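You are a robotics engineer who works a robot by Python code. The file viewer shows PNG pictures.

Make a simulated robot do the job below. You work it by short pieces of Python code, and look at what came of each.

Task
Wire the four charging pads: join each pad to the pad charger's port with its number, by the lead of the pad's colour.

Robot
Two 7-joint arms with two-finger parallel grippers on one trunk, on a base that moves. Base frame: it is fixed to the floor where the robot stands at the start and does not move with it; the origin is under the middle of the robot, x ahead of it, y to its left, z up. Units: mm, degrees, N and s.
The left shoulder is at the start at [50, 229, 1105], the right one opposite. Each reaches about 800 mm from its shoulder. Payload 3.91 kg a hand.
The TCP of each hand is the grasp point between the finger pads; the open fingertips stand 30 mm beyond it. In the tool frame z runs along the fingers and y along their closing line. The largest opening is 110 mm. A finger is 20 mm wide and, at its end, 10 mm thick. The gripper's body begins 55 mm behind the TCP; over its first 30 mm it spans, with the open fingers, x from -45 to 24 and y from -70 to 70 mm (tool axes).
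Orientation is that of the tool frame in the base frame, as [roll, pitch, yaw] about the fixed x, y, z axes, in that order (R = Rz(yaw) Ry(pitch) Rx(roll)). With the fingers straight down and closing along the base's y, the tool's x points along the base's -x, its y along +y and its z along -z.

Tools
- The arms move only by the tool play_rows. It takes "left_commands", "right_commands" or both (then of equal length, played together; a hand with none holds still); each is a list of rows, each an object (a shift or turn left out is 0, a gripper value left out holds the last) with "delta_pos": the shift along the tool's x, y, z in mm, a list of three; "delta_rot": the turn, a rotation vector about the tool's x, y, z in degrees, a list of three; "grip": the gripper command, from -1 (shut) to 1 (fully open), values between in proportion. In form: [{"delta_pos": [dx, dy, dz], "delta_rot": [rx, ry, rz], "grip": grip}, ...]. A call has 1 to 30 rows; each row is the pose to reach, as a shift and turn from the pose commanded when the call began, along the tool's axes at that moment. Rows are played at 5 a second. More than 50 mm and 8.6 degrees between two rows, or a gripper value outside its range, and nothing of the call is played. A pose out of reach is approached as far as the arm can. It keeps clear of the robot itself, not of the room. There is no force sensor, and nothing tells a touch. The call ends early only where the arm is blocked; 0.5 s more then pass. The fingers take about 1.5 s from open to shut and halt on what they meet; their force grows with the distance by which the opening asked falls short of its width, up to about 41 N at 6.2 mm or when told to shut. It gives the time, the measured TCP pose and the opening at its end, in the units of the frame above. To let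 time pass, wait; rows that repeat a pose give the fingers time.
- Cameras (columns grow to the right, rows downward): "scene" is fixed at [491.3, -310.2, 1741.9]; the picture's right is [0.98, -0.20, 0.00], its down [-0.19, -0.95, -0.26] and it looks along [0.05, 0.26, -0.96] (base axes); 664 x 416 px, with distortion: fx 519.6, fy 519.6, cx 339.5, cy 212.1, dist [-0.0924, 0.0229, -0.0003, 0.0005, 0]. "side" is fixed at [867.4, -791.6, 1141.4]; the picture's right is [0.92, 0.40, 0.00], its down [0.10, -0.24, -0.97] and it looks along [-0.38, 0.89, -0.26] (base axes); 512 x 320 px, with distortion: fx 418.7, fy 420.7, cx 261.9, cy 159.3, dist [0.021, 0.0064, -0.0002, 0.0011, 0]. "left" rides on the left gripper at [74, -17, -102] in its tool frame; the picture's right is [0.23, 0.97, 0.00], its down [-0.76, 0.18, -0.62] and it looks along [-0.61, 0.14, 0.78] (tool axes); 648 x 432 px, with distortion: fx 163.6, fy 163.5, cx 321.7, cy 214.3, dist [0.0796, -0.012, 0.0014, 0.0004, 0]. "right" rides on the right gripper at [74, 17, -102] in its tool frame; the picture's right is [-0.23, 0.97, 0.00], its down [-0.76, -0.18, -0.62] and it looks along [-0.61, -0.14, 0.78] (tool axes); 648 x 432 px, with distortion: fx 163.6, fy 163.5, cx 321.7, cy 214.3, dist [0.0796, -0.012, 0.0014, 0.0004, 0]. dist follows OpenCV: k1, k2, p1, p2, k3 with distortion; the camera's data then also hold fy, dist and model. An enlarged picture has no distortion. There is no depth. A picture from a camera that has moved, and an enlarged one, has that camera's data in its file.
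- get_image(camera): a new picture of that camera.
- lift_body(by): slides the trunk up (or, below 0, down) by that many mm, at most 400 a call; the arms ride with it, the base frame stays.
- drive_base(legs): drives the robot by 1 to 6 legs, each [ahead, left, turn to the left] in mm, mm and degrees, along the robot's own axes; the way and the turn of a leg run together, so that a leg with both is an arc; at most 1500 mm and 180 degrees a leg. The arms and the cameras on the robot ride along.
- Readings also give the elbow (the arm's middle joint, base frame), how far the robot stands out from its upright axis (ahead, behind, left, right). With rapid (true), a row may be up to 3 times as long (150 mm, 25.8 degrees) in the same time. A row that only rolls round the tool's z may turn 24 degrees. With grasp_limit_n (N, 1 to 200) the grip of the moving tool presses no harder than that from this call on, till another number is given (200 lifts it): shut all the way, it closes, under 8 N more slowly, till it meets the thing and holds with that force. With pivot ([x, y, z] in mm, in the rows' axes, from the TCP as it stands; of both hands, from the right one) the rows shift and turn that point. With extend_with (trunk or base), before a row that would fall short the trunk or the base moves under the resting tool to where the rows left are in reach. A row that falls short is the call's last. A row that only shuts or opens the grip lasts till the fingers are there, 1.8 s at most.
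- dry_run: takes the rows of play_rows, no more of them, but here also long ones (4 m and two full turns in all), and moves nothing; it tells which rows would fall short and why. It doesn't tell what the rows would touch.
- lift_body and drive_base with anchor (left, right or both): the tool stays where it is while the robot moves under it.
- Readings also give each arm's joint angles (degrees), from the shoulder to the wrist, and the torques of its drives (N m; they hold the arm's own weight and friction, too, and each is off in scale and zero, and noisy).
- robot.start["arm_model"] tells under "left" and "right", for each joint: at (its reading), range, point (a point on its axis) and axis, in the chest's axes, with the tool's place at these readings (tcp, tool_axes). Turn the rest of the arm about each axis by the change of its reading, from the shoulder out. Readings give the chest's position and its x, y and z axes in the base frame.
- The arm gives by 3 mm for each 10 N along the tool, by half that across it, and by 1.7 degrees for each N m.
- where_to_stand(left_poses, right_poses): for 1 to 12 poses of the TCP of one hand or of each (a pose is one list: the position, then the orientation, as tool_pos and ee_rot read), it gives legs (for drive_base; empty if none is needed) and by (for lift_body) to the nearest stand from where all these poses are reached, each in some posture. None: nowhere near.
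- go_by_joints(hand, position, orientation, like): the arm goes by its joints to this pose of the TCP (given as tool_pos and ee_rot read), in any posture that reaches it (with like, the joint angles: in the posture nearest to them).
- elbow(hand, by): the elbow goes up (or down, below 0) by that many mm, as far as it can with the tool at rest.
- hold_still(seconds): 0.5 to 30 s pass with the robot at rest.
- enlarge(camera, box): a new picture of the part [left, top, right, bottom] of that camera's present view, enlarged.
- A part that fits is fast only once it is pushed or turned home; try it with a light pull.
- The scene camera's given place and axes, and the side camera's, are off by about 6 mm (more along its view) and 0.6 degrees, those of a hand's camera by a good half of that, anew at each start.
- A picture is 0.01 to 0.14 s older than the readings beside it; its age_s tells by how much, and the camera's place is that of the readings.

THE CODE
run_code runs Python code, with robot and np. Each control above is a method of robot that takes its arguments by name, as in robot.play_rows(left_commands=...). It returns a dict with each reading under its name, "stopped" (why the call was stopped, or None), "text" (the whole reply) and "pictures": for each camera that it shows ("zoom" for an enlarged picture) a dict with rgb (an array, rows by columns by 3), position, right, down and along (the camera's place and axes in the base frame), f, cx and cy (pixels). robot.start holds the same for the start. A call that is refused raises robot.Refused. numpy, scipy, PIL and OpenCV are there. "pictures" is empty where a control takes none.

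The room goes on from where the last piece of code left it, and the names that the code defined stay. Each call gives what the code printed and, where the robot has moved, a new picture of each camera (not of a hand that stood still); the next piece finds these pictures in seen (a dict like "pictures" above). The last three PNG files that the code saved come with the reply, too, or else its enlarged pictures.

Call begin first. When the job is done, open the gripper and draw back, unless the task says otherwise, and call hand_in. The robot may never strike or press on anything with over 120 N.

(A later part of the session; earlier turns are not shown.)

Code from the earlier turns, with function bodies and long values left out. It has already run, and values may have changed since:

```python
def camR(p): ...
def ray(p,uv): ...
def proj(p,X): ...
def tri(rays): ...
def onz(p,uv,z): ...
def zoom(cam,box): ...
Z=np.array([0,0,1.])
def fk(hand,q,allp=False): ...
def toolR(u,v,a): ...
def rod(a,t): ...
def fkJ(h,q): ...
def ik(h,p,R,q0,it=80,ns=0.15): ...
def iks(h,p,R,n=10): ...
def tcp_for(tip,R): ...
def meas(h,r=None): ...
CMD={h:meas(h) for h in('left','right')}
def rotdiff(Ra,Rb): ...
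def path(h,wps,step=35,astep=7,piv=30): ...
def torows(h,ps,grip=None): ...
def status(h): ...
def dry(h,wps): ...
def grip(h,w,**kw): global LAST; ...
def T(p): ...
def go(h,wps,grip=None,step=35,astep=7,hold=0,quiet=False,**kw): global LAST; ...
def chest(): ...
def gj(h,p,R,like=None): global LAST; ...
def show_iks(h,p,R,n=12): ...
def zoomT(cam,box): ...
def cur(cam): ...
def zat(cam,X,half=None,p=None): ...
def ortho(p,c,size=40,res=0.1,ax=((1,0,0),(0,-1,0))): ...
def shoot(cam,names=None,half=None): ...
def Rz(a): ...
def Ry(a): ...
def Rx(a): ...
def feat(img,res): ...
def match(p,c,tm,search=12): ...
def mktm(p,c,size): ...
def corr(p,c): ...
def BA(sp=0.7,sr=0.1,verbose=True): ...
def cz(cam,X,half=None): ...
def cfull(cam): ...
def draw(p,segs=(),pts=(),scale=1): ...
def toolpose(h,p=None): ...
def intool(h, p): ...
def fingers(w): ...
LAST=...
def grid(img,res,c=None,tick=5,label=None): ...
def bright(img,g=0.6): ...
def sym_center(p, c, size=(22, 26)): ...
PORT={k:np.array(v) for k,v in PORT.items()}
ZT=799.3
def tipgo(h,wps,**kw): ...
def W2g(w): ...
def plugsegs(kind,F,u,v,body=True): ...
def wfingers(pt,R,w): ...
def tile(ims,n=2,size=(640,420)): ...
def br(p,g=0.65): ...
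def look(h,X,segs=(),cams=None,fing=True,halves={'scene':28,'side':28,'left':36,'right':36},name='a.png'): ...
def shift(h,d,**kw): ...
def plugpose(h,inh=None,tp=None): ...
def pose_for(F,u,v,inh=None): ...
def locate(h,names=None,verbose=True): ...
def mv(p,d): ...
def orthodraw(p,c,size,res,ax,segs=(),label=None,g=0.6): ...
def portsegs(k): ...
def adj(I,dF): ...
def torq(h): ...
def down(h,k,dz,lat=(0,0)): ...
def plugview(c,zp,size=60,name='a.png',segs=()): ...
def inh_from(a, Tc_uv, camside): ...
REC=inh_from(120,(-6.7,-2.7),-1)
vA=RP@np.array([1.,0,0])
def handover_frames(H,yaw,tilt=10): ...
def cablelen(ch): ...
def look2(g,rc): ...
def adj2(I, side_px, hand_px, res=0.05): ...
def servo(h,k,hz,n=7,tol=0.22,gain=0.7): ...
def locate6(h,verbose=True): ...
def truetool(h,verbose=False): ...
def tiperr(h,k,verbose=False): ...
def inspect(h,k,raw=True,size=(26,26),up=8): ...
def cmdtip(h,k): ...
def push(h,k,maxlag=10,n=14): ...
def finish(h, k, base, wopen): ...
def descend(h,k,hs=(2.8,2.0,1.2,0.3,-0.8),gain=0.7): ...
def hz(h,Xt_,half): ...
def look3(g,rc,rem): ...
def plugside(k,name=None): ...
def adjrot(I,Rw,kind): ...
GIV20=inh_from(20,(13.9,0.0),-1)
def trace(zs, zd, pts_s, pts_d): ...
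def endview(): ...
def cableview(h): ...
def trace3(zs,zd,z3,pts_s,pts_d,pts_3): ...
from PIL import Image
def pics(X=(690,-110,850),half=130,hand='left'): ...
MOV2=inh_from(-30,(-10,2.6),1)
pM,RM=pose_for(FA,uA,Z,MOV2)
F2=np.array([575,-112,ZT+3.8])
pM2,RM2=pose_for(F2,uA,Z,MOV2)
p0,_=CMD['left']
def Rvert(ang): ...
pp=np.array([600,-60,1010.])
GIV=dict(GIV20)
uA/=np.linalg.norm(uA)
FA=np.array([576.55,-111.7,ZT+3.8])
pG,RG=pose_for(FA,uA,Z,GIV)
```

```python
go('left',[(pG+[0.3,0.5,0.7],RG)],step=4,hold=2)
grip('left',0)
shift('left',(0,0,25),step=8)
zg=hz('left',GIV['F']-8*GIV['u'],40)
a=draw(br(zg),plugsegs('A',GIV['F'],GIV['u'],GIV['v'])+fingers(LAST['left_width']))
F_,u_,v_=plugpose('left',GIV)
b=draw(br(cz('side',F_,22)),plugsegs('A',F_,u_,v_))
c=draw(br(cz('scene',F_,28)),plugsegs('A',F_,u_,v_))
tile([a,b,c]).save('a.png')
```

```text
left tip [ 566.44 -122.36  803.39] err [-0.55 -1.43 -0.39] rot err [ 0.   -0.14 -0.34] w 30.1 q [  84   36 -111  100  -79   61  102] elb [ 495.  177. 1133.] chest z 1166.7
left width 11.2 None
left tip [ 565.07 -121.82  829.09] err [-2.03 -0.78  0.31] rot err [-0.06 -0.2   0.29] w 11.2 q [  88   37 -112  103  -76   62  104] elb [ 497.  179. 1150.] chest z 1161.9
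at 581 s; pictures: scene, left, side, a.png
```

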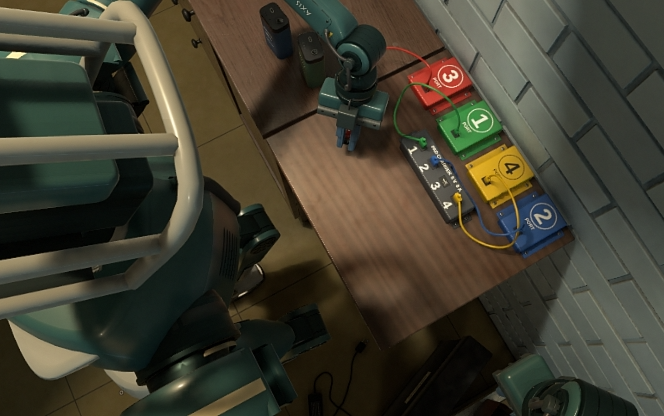

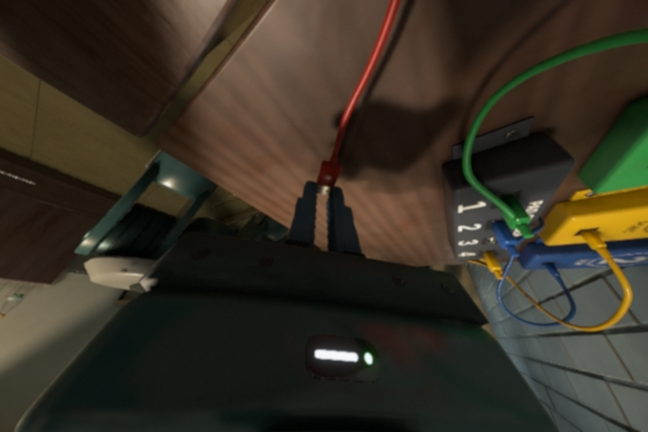

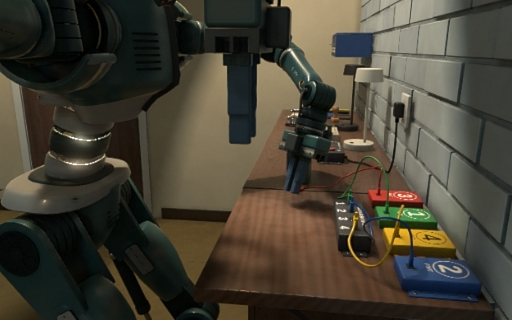

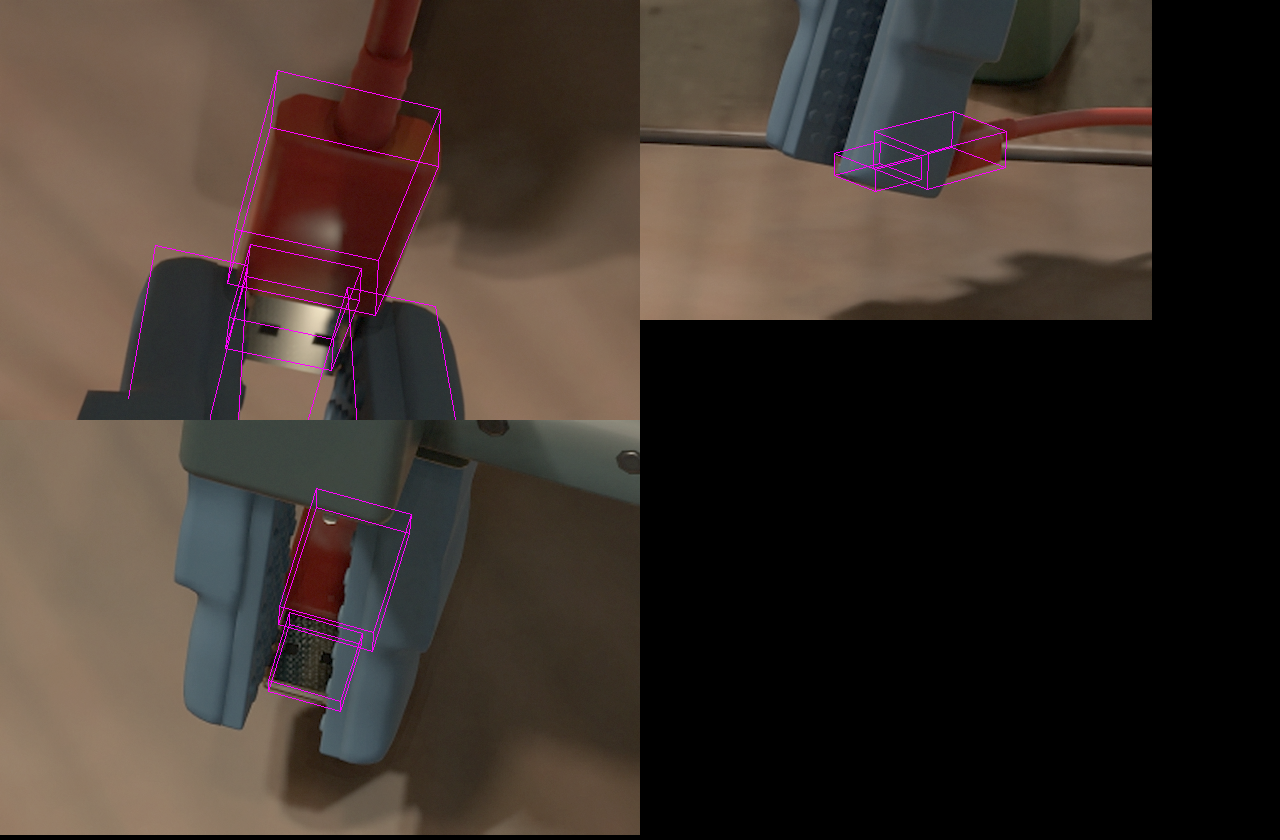

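```python
H=np.array([570,-330,895.])
uH,vH=handover_frames(H,-10,10)
pR,RR=pose_for(H,uH,vH,REC);print(pR,RR)
print('right handover');show_iks('right',pR,RR)
pI,RI=pose_for(np.array(PORT['A3']),-Z,vA,REC);print(pI,RI)
print('right insert');show_iks('right',pI,RI)
pfar=pR-120*RR[:,2]+[0,-130,70];print(pfar)
print('right far');show_iks('right',pfar,RR)
print(LAST['right_joint angles'],LAST['left_joint angles'])
def fr(psi,th):
    a=np.array([np.cos(np.radians(psi)),np.sin(np.radians(psi)),0]);t=np.radians(th)
    return a*np.cos(t)-Z*np.sin(t),a*np.sin(t)+Z*np.cos(t)
print(fr(80,80),uH,vH)
WP=[((560,-180,920),225,0),((560,-290,950),200,0),((570,-315,950),160,0),((570,-325,940),130,25),((570,-330,920),100,55),(H,80,80)]
q=np.array(LAST['left_joint angles'])
for F_,ps_,th_ in WP:
    p,R=pose_for(F_,*fr(ps_,th_),GIV);q,e,m,pts=ik('left',p-chest(),R,q);print(np.round(q),round(e,1),round(m),np.round(pts[3]+chest()),np.round(pts[5]+chest()))
```

```text
[ 565.99 -352.76  924.11] [[-0.13 -0.98  0.11]
 [-0.75  0.17  0.63]
 [-0.64 -0.   -0.77]]
right handover
[31, 54, -40, 124, -98, 69, 150] 20 elb [348, -691, 1006]
[59, 64, -73, 124, -89, 51, 151] 20 elb [370, -717, 1087]
[28, 51, -35, 124, 81, -72, -30] 20 elb [344, -682, 990]
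[45, 61, -57, 124, 87, -58, -29] 20 elb [360, -710, 1053]
[-54, 137, 24, 124, -25, 12, 106] 10 elb [434, -653, 1283]
[-61, 128, 35, 124, 122, -18, -45] 5 elb [420, -683, 1245]
[ 673.1  -269.48  866.03] [[-0.87 -0.    0.5 ]
 [-0.    1.    0.  ]
 [-0.5  -0.   -0.87]]
right insert
[72, 25, -93, 104, 41, -79, 85] 35 elb [511, -560, 1071]
[84, 23, -107, 104, -132, 71, -87] 31 elb [526, -551, 1125]
[27, 5, -39, 104, 2, -99, 39] 16 elb [390, -460, 892]
[17, -12, -24, 104, 164, 96, -161] 0 elb [341, -375, 878]
[ 552.59 -558.72 1086.04]
right far
[68, 92, -56, 110, -50, 81, 120] 33 elb [248, -757, 1169]
[-6, 86, 22, 110, -54, 85, 123] 30 elb [253, -757, 1148]
[5, 118, -13, 110, -24, 64, 97] 28 elb [243, -723, 1305]
[4, 84, 14, 110, 124, -87, -55] 28 elb [257, -755, 1134]
[138, -6, 124, 110, 61, 94, 20] 17 elb [453, -432, 1384]
[142, -3, 128, 110, -122, -89, -157] 15 elb [437, -448, 1399]
[95.9, 81.8, -75.4, 116.2, -80.0, 107.9, -144.0] [88.5, 36.7, -111.6, 102.8, -75.7, 62.0, 103.6]
(array([ 0.03,  0.17, -0.98]), array([0.17, 0.97, 0.17])) [ 0.03  0.17 -0.98] [0.17 0.97 0.17]
[ 91.  30. -97. 106. -74.  73. 118.] 0.0 38 [ 515.  148. 1163.] [ 603. -137. 1127.]
[ 96.   5. -98.  86. -64.  80.  97.] 0.0 28 [ 545.   21. 1191.] [ 618. -269. 1157.]
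[  98.   -8. -102.   70.  -61.   92.   55.] 0.0 15 [ 537.  -53. 1202.] [ 628. -336. 1157.]
[ 98.   1. -99.  95. -86.  77.  43.] 0.0 24 [ 544.   -4. 1202.] [ 550. -301. 1153.]
[  78.   21.  -91.  110. -109.   54.   12.] 0.0 34 [ 526.  102. 1100.] [ 547. -198. 1089.]
[ 57.  27. -80.  97. -76.  41. -52.] 0.0 47 [ 478.  132. 1009.] [ 603. -140.  991.]
at 581 s; pictures: none, as the robot has not moved
```

```python
gj('right',pfar,RR,like=[54,87,-50,110,122,-70,-57])
grip('right',26)
```

```text
None
right tip [ 556.7  -540.98 1064.05] err [ 0.64 -1.27  0.96] rot err [ 0.07 -0.17 -0.13] w 24.1 q [ 62  92 -50 110 130 -81 -60] elb [ 245. -759. 1171.] chest z 1161.9
right width 26.4 None
at 587 s; pictures: scene, right, side
```

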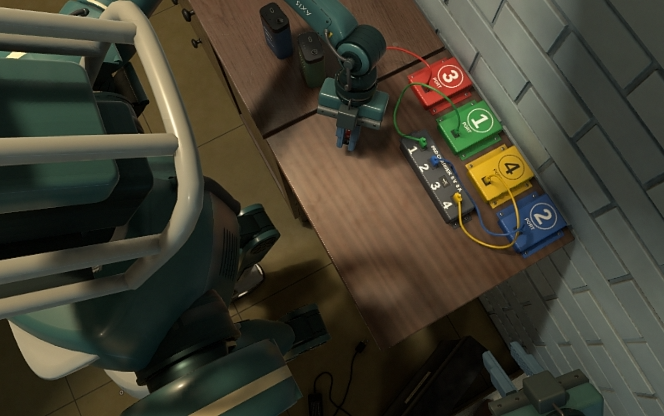

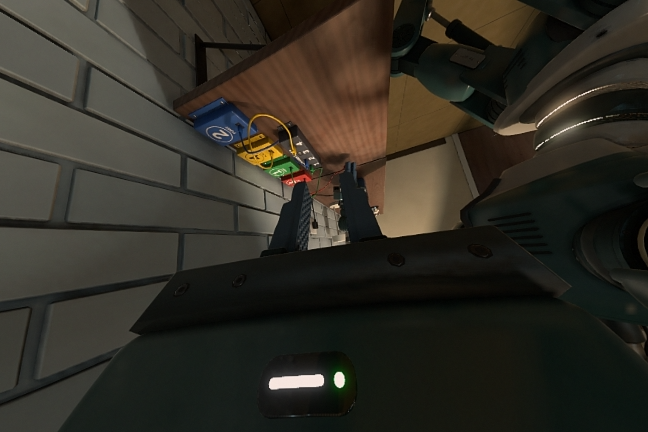

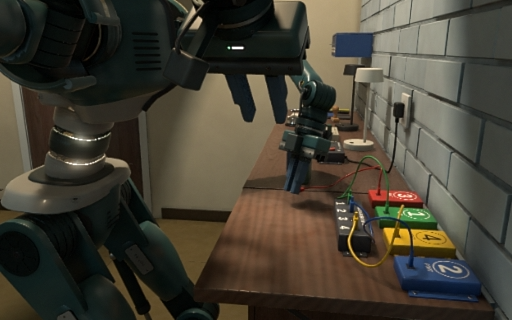

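```python
def chord(h,inh):
    F_,u_,v_=plugpose(h,inh);return round(float(np.linalg.norm(F_-21*u_-np.array([763,-87,838.]))))
go('left',[pose_for((590,-120,900),*fr(225,0),GIV),pose_for((630,-150,1000),*fr(225,0),GIV),pose_for((630,-250,1000),*fr(225,0),GIV)],step=18,astep=5)
print(chord('left',GIV))
pics((680,-170,900),150)
Image.fromarray(br(cfull('left'))['rgb']).resize((1296,864)).save('c.png')
```

```text
left tip [ 620.41 -259.18  999.59] err [ 0.17  0.65 -0.39] rot err [ 0.   -0.14  0.03] w 11.2 q [102  13 -99  81 -59  79 109] elb [ 538.   61. 1226.] chest z 1163.9
247
at 593 s; pictures: scene, left, side, a.png, b.png, c.png
```

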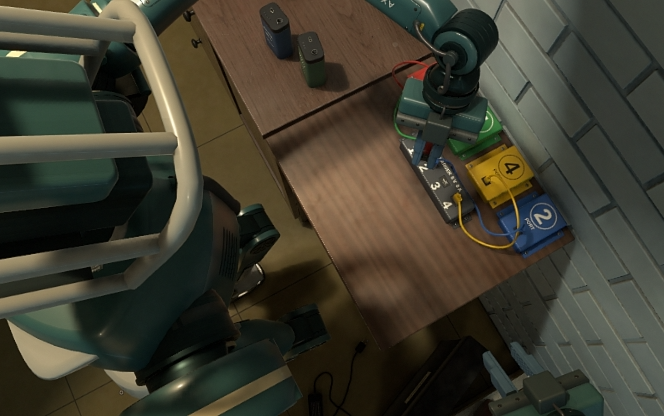

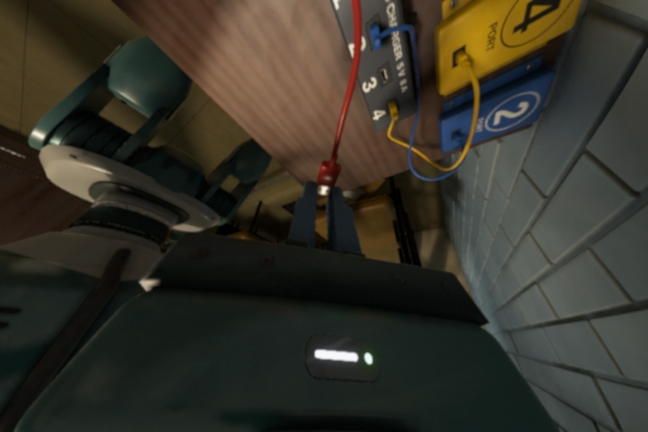

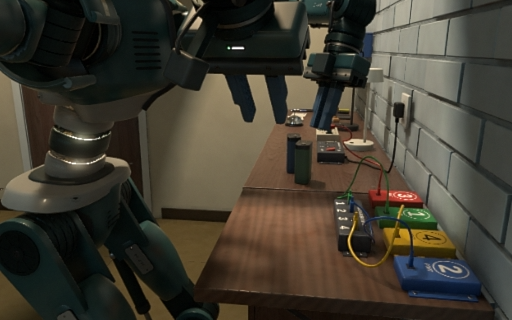

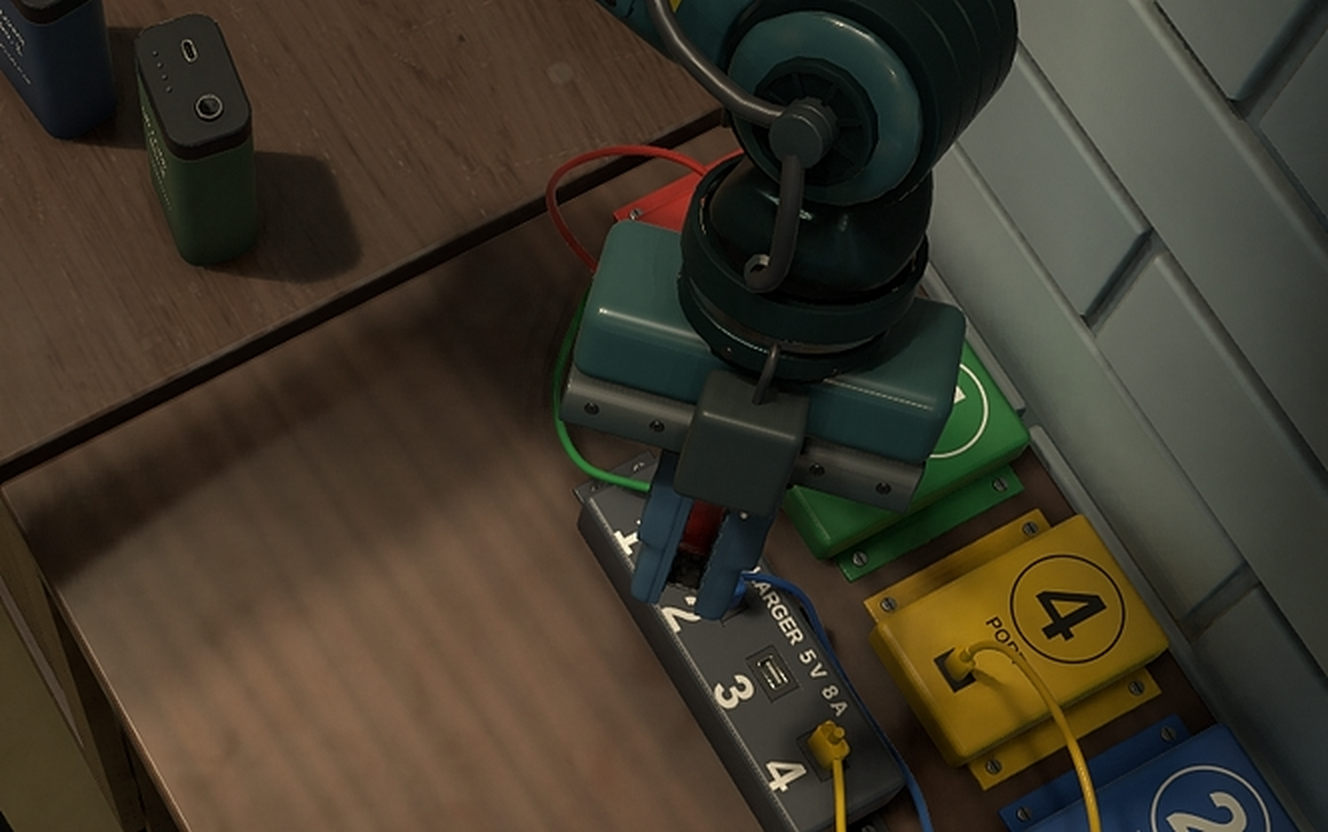

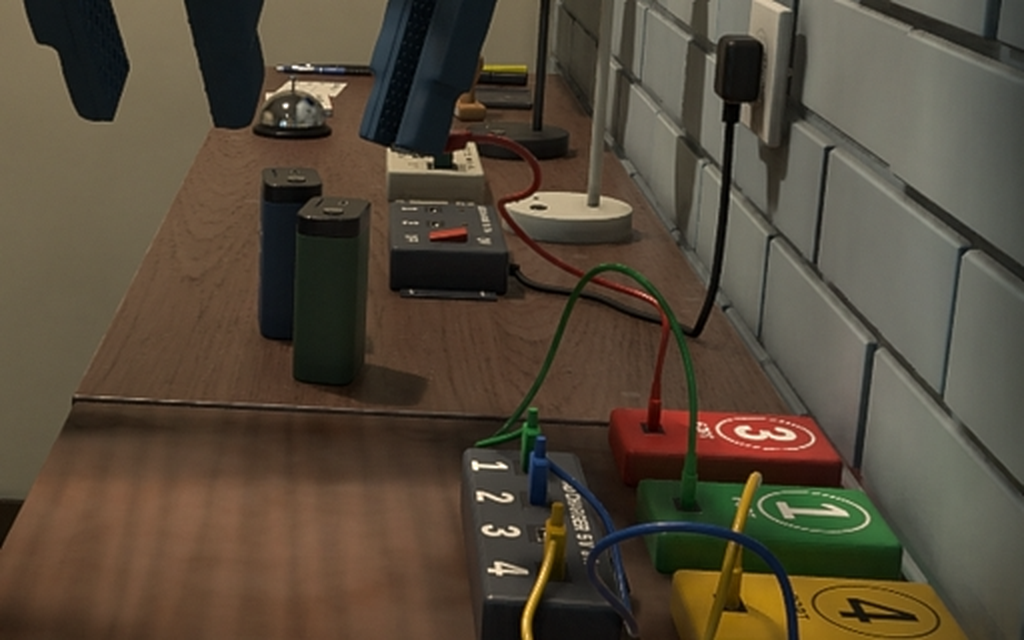

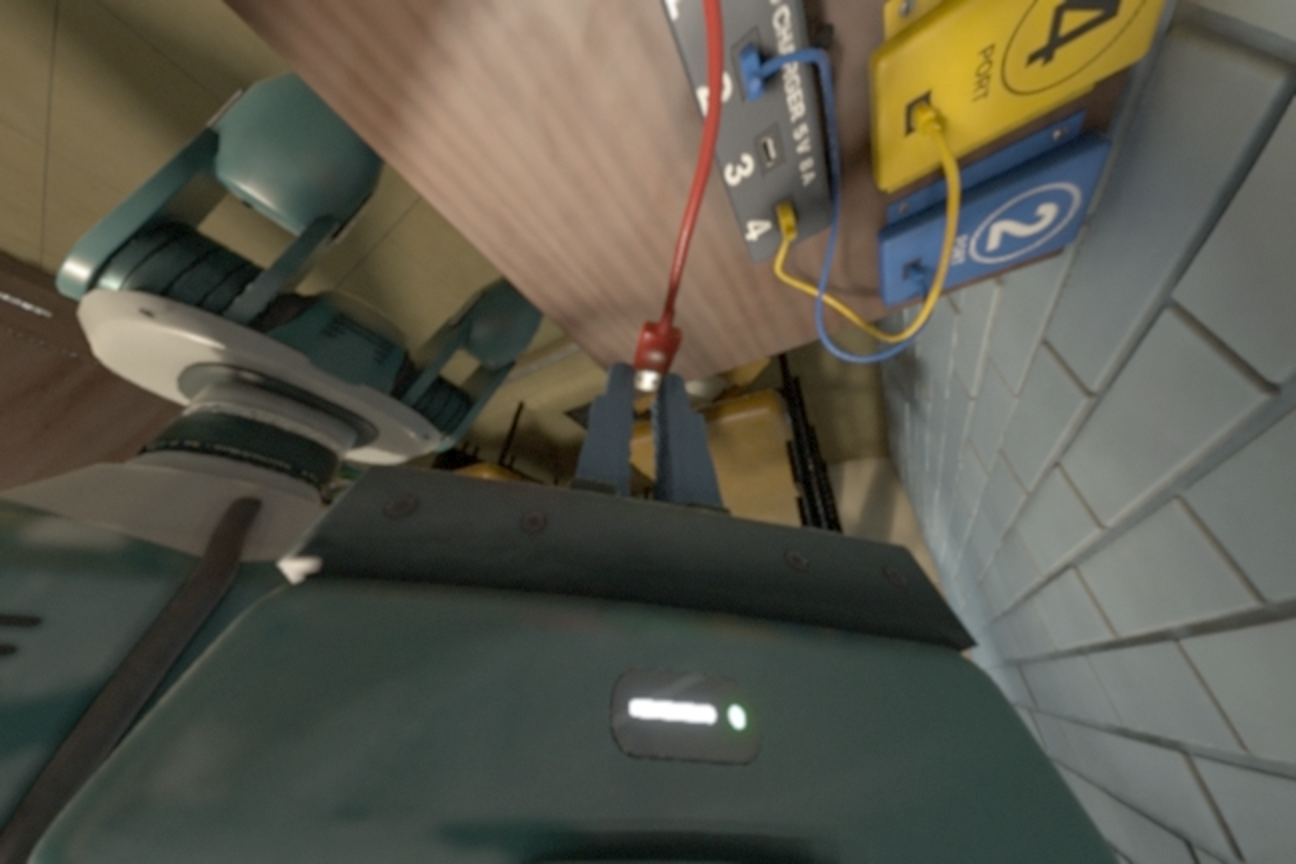

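```python
go('left',[pose_for((605,-310,980),*fr(220,0),GIV),pose_for((585,-315,965),*fr(175,0),GIV)],step=14,astep=5)
print(chord('left',GIV))
pics((660,-210,900),170)
Image.fromarray(br(cfull('left'))['rgb']).resize((1296,864)).save('c.png')
```

```text
left tip [ 570.71 -313.81  963.65] err [-0.35 -0.1  -1.39] rot err [ 0.11  0.19 -0.13] w 11.2 q [ 96  -6 -98  68 -62  93  68] elb [ 542.  -41. 1193.] chest z 1163.9
305
at 599 s; pictures: scene, left, side, a.png, b.png, c.png
```

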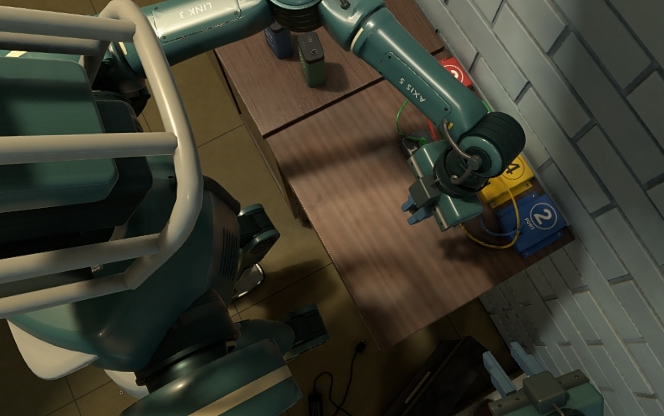

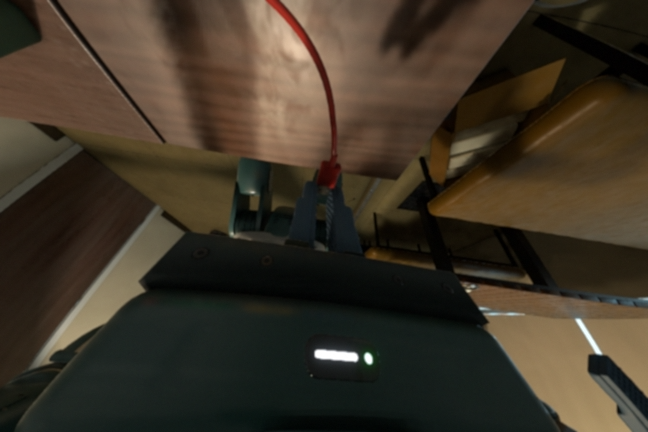

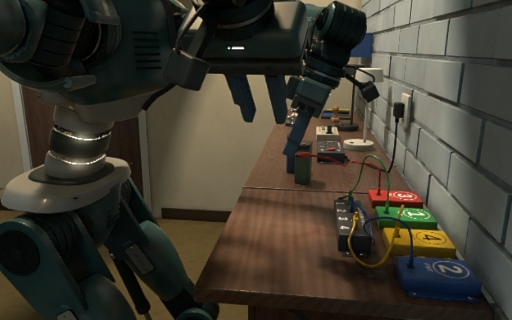

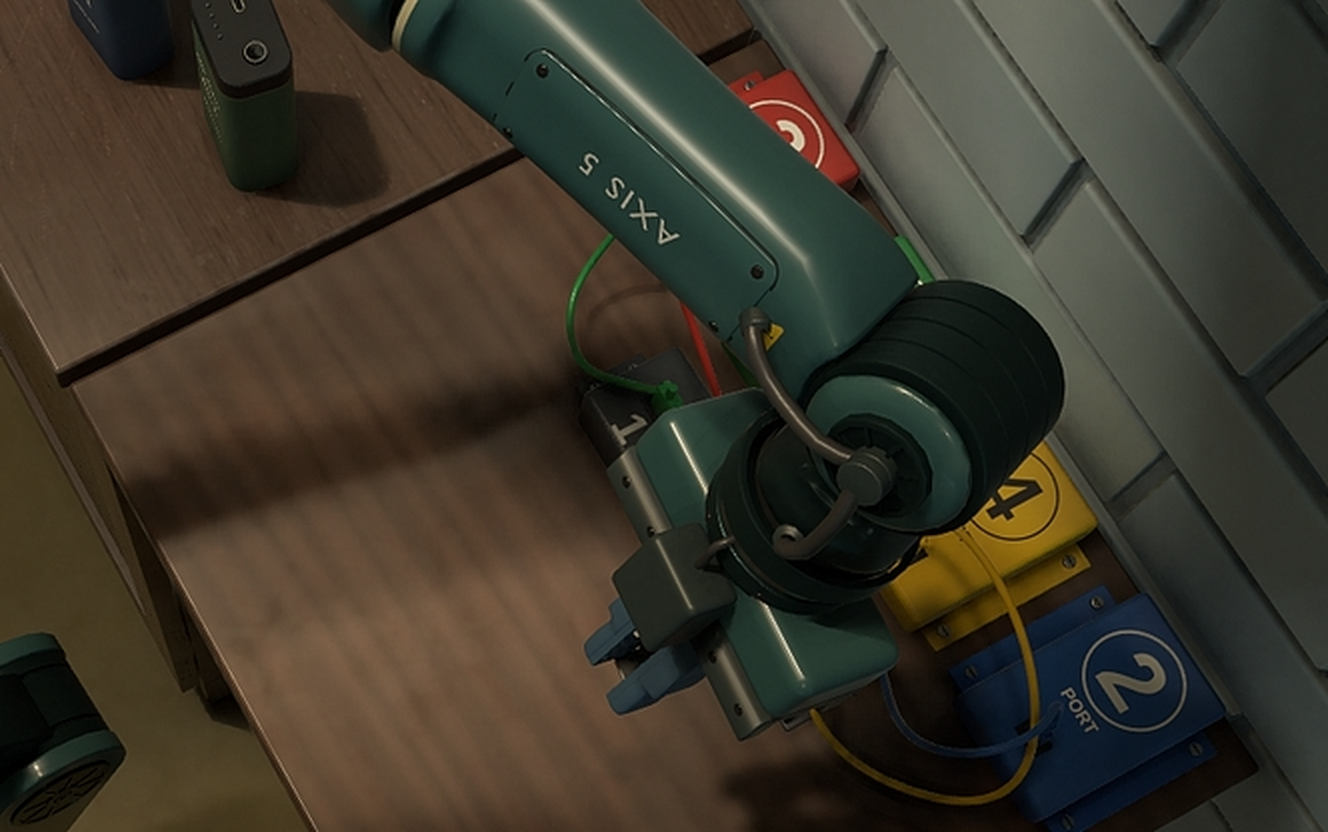

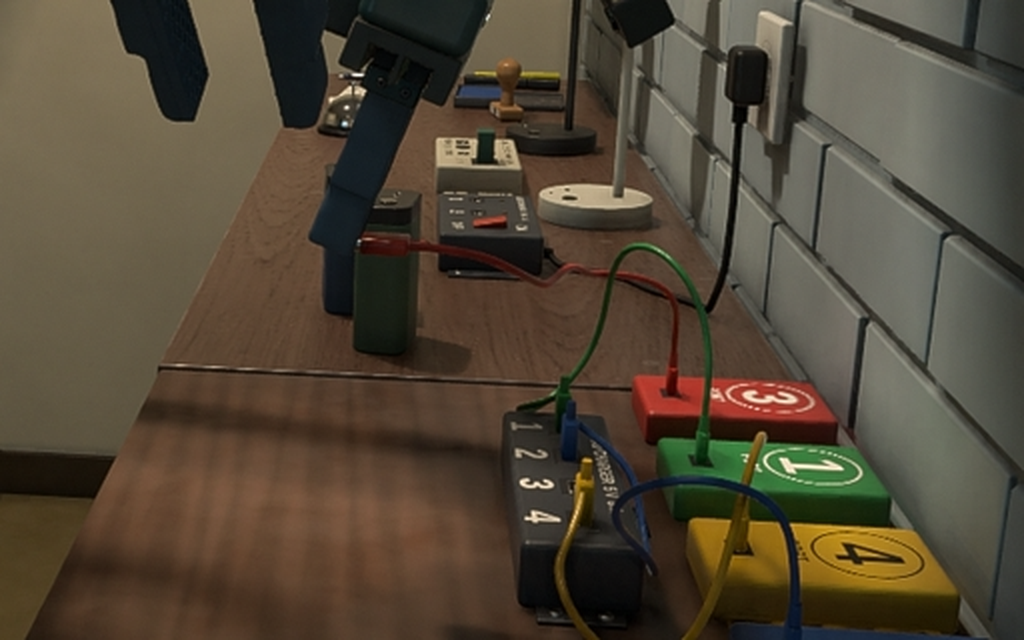

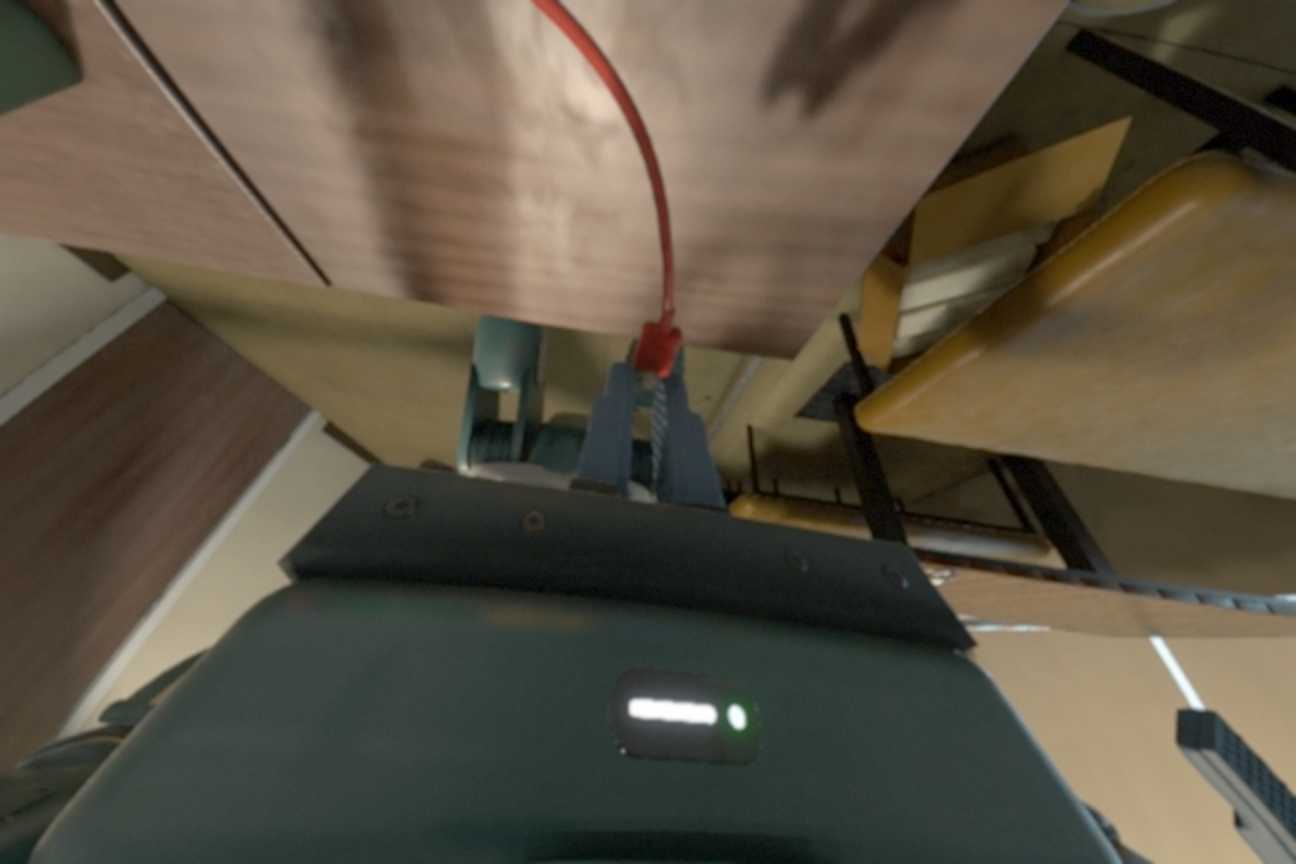

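```python
H=np.array([585,-300,905.])
uH,vH=handover_frames(H,-10,10)
go('left',[pose_for((587,-303,955),*fr(152,10),GIV),pose_for((585,-298,940),*fr(125,35),GIV)],step=14,astep=5)
print(chord('left',GIV))
pics((660,-210,900),170)
Image.fromarray(br(cfull('left'))['rgb']).resize((1296,864)).save('c.png')
```

```text
left tip [ 577.18 -290.68  930.85] err [-1.36 -1.93 -1.21] rot err [-0.11 -0.19 -0.17] w 11.2 q [  97   11 -101  106  -96   67   41] elb [ 541.   53. 1198.] chest z 1163.9
303
at 607 s; pictures: scene, left, side, a.png, b.png, c.png
```

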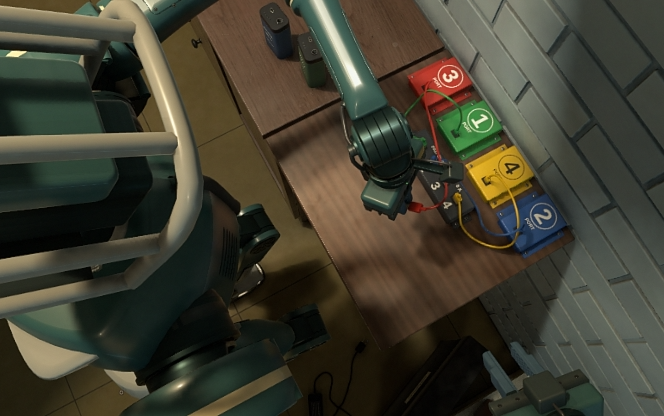

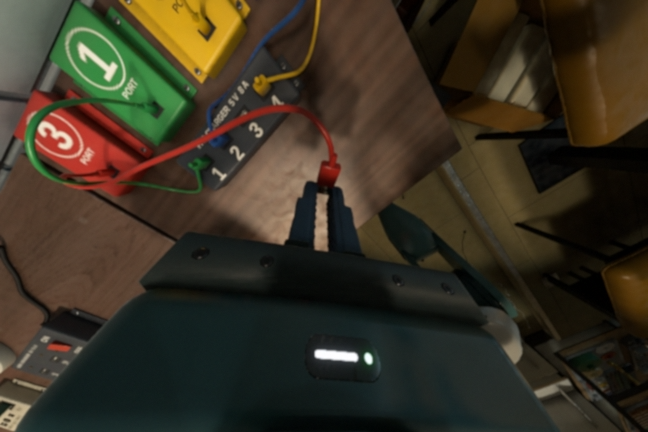

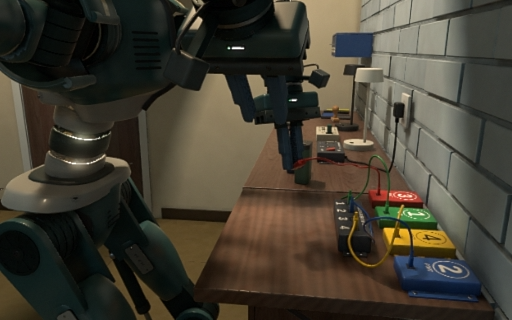

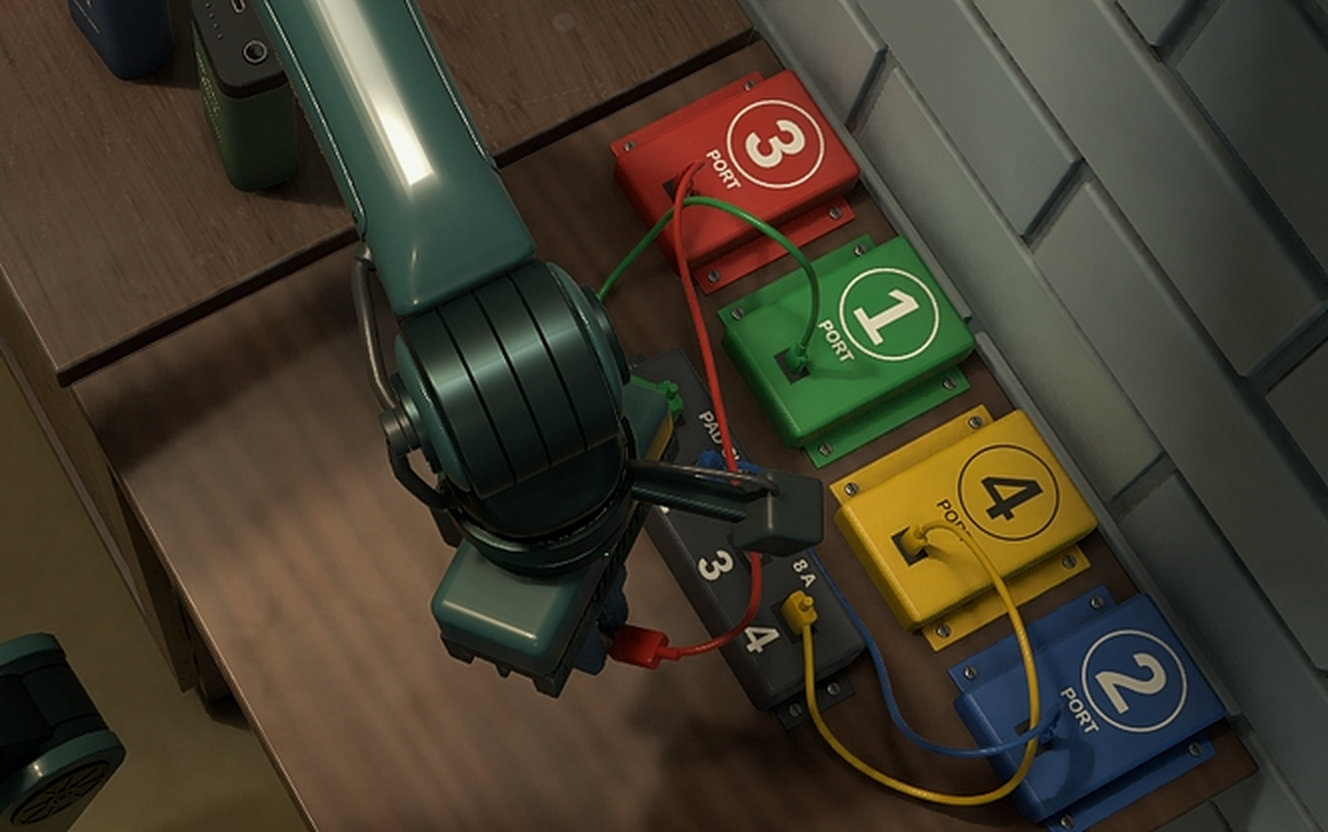

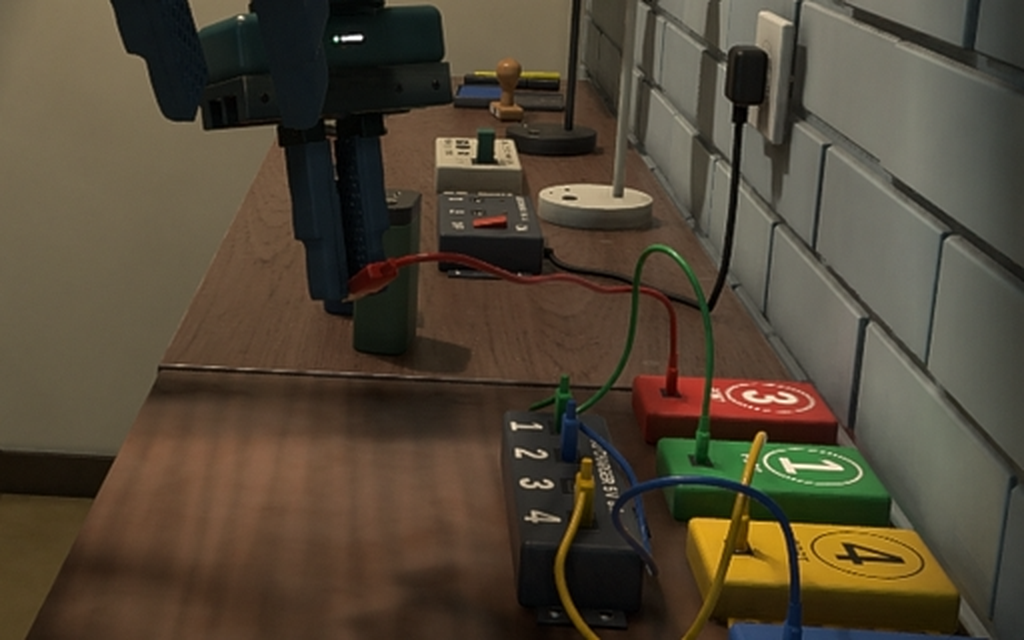

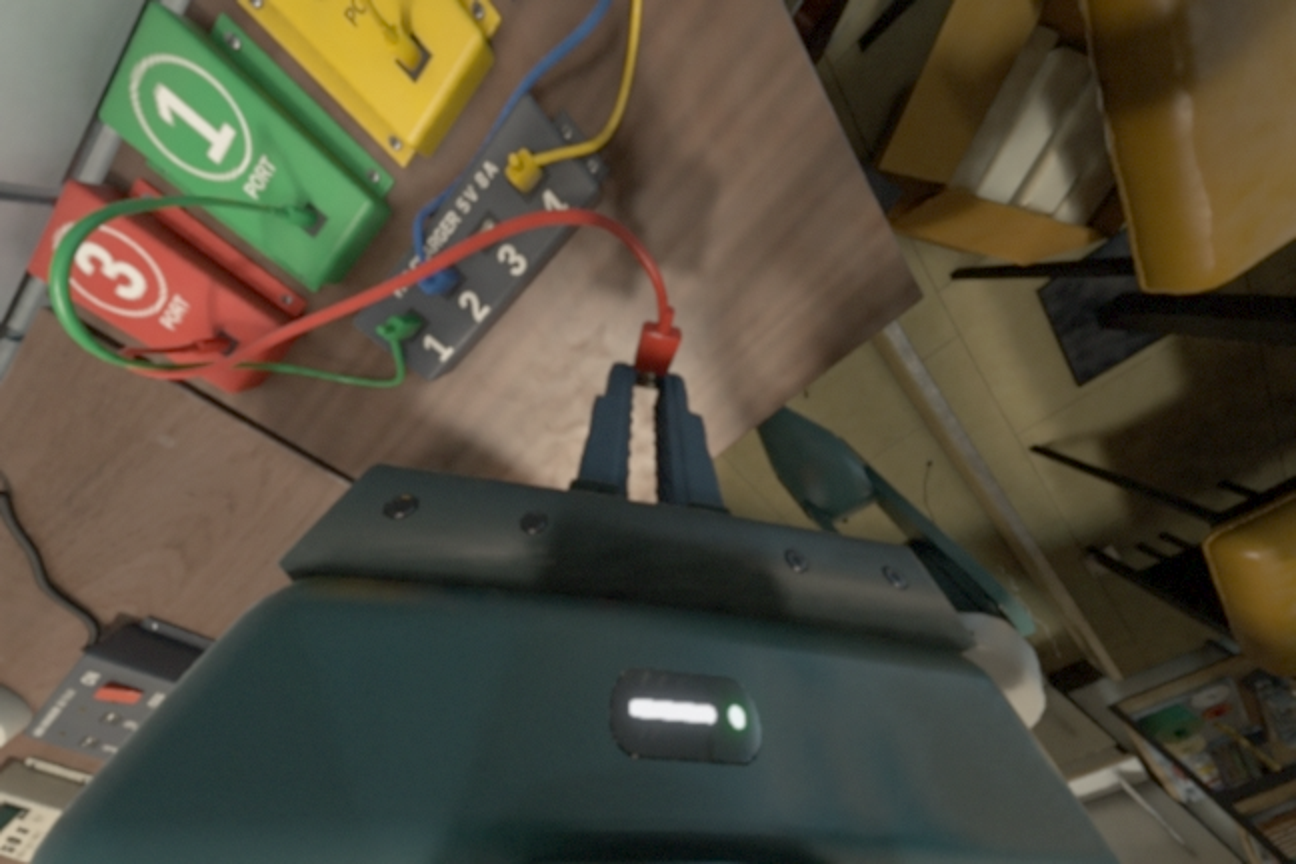

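```python
shift('left',(8,25,-5),step=10)
def holdview(h,inh,name='a.png'):
    zg=hz(h,inh['F']-8*inh['u'],40)
    a=draw(br(zg),plugsegs('A',inh['F'],inh['u'],inh['v'])+fingers(LAST[h+'_width']))
    F_,u_,v_=plugpose(h,inh)
    b=draw(br(cz('side',F_,22)),plugsegs('A',F_,u_,v_))
    c=draw(br(cz('scene',F_,28)),plugsegs('A',F_,u_,v_))
    d=br(cz('side',np.array([680,-200,900.]),110))
    tile([a,b,c,draw(d,[])]).save(name)
holdview('left',GIV);print(chord('left',GIV))
```

```text
left tip [ 585.38 -264.71  926.22] err [-1.06 -1.03 -0.81] rot err [ 0.  -0.  -0.2] w 11.2 q [  98   16 -103  108  -95   66   39] elb [ 537.   74. 1205.] chest z 1161.9
279
at 608 s; pictures: scene, left, side, a.png
```

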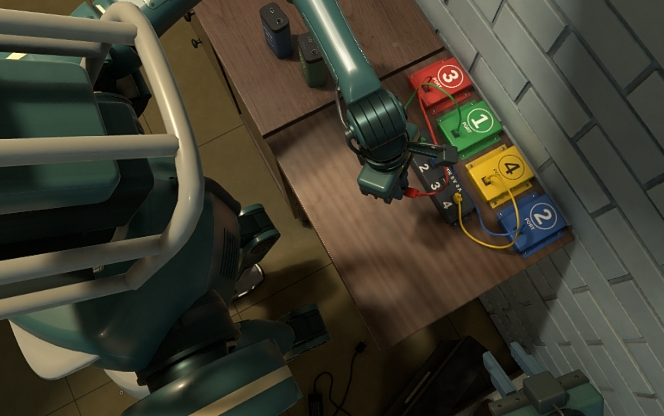

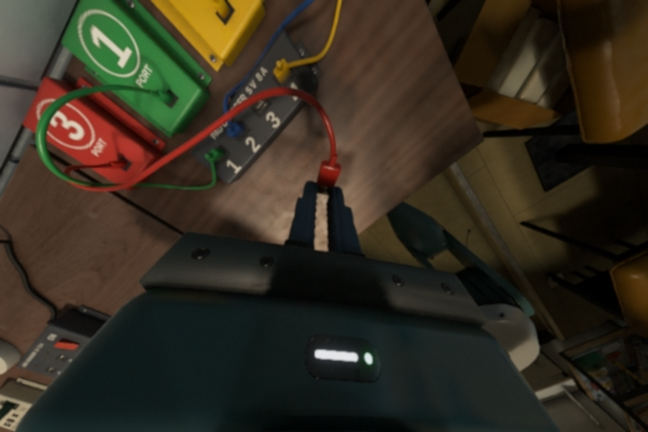

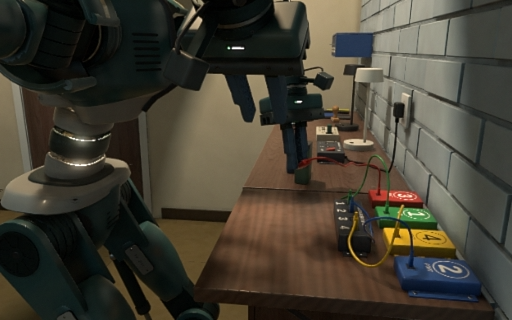

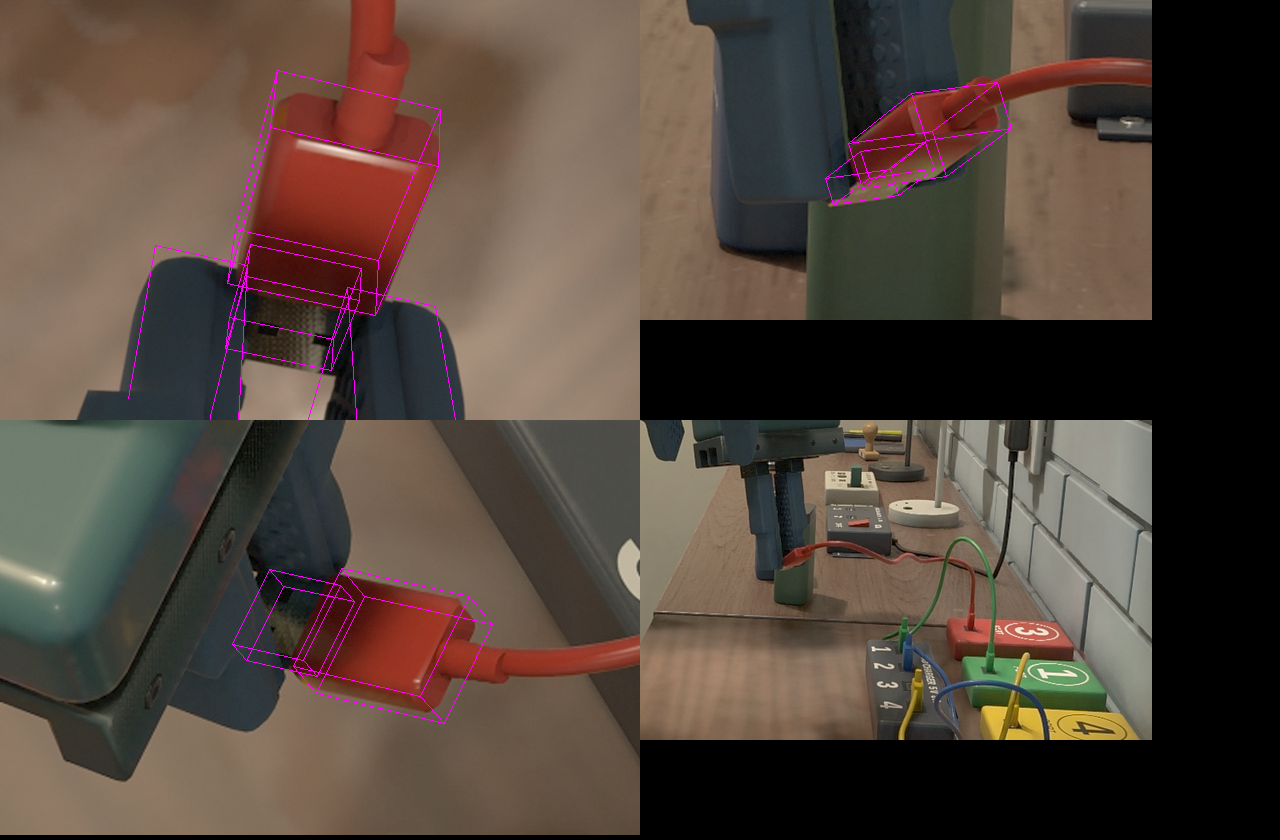

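```python
H=np.array([588,-285,910.])
uH,vH=handover_frames(H,-10,10)
go('left',[pose_for((590,-280,925),*fr(100,60),GIV)],step=14,astep=4)
go('left',[pose_for(H,uH,vH,GIV)],step=14,astep=4,hold=1)
print(chord('left',GIV))
pics((660,-210,900),170)
Image.fromarray(br(cfull('left'))['rgb']).resize((1296,864)).save('c.png')
```

```text
left tip [ 588.62 -273.24  912.29] err [-0.24 -0.01 -0.74] rot err [-0.21  0.04  0.24] w 11.2 q [  87   31 -102  113 -101   38    5] elb [ 508.  154. 1142.] chest z 1161.9
left tip [ 587.53 -282.99  895.69] err [-0.84 -0.32 -0.71] rot err [-0.15  0.28  0.07] w 11.2 q [ 64  34 -86  98 -62  40 -63] elb [ 477.  168. 1051.] chest z 1166.4
282
at 613 s; pictures: scene, left, side, a.png, b.png, c.png
```

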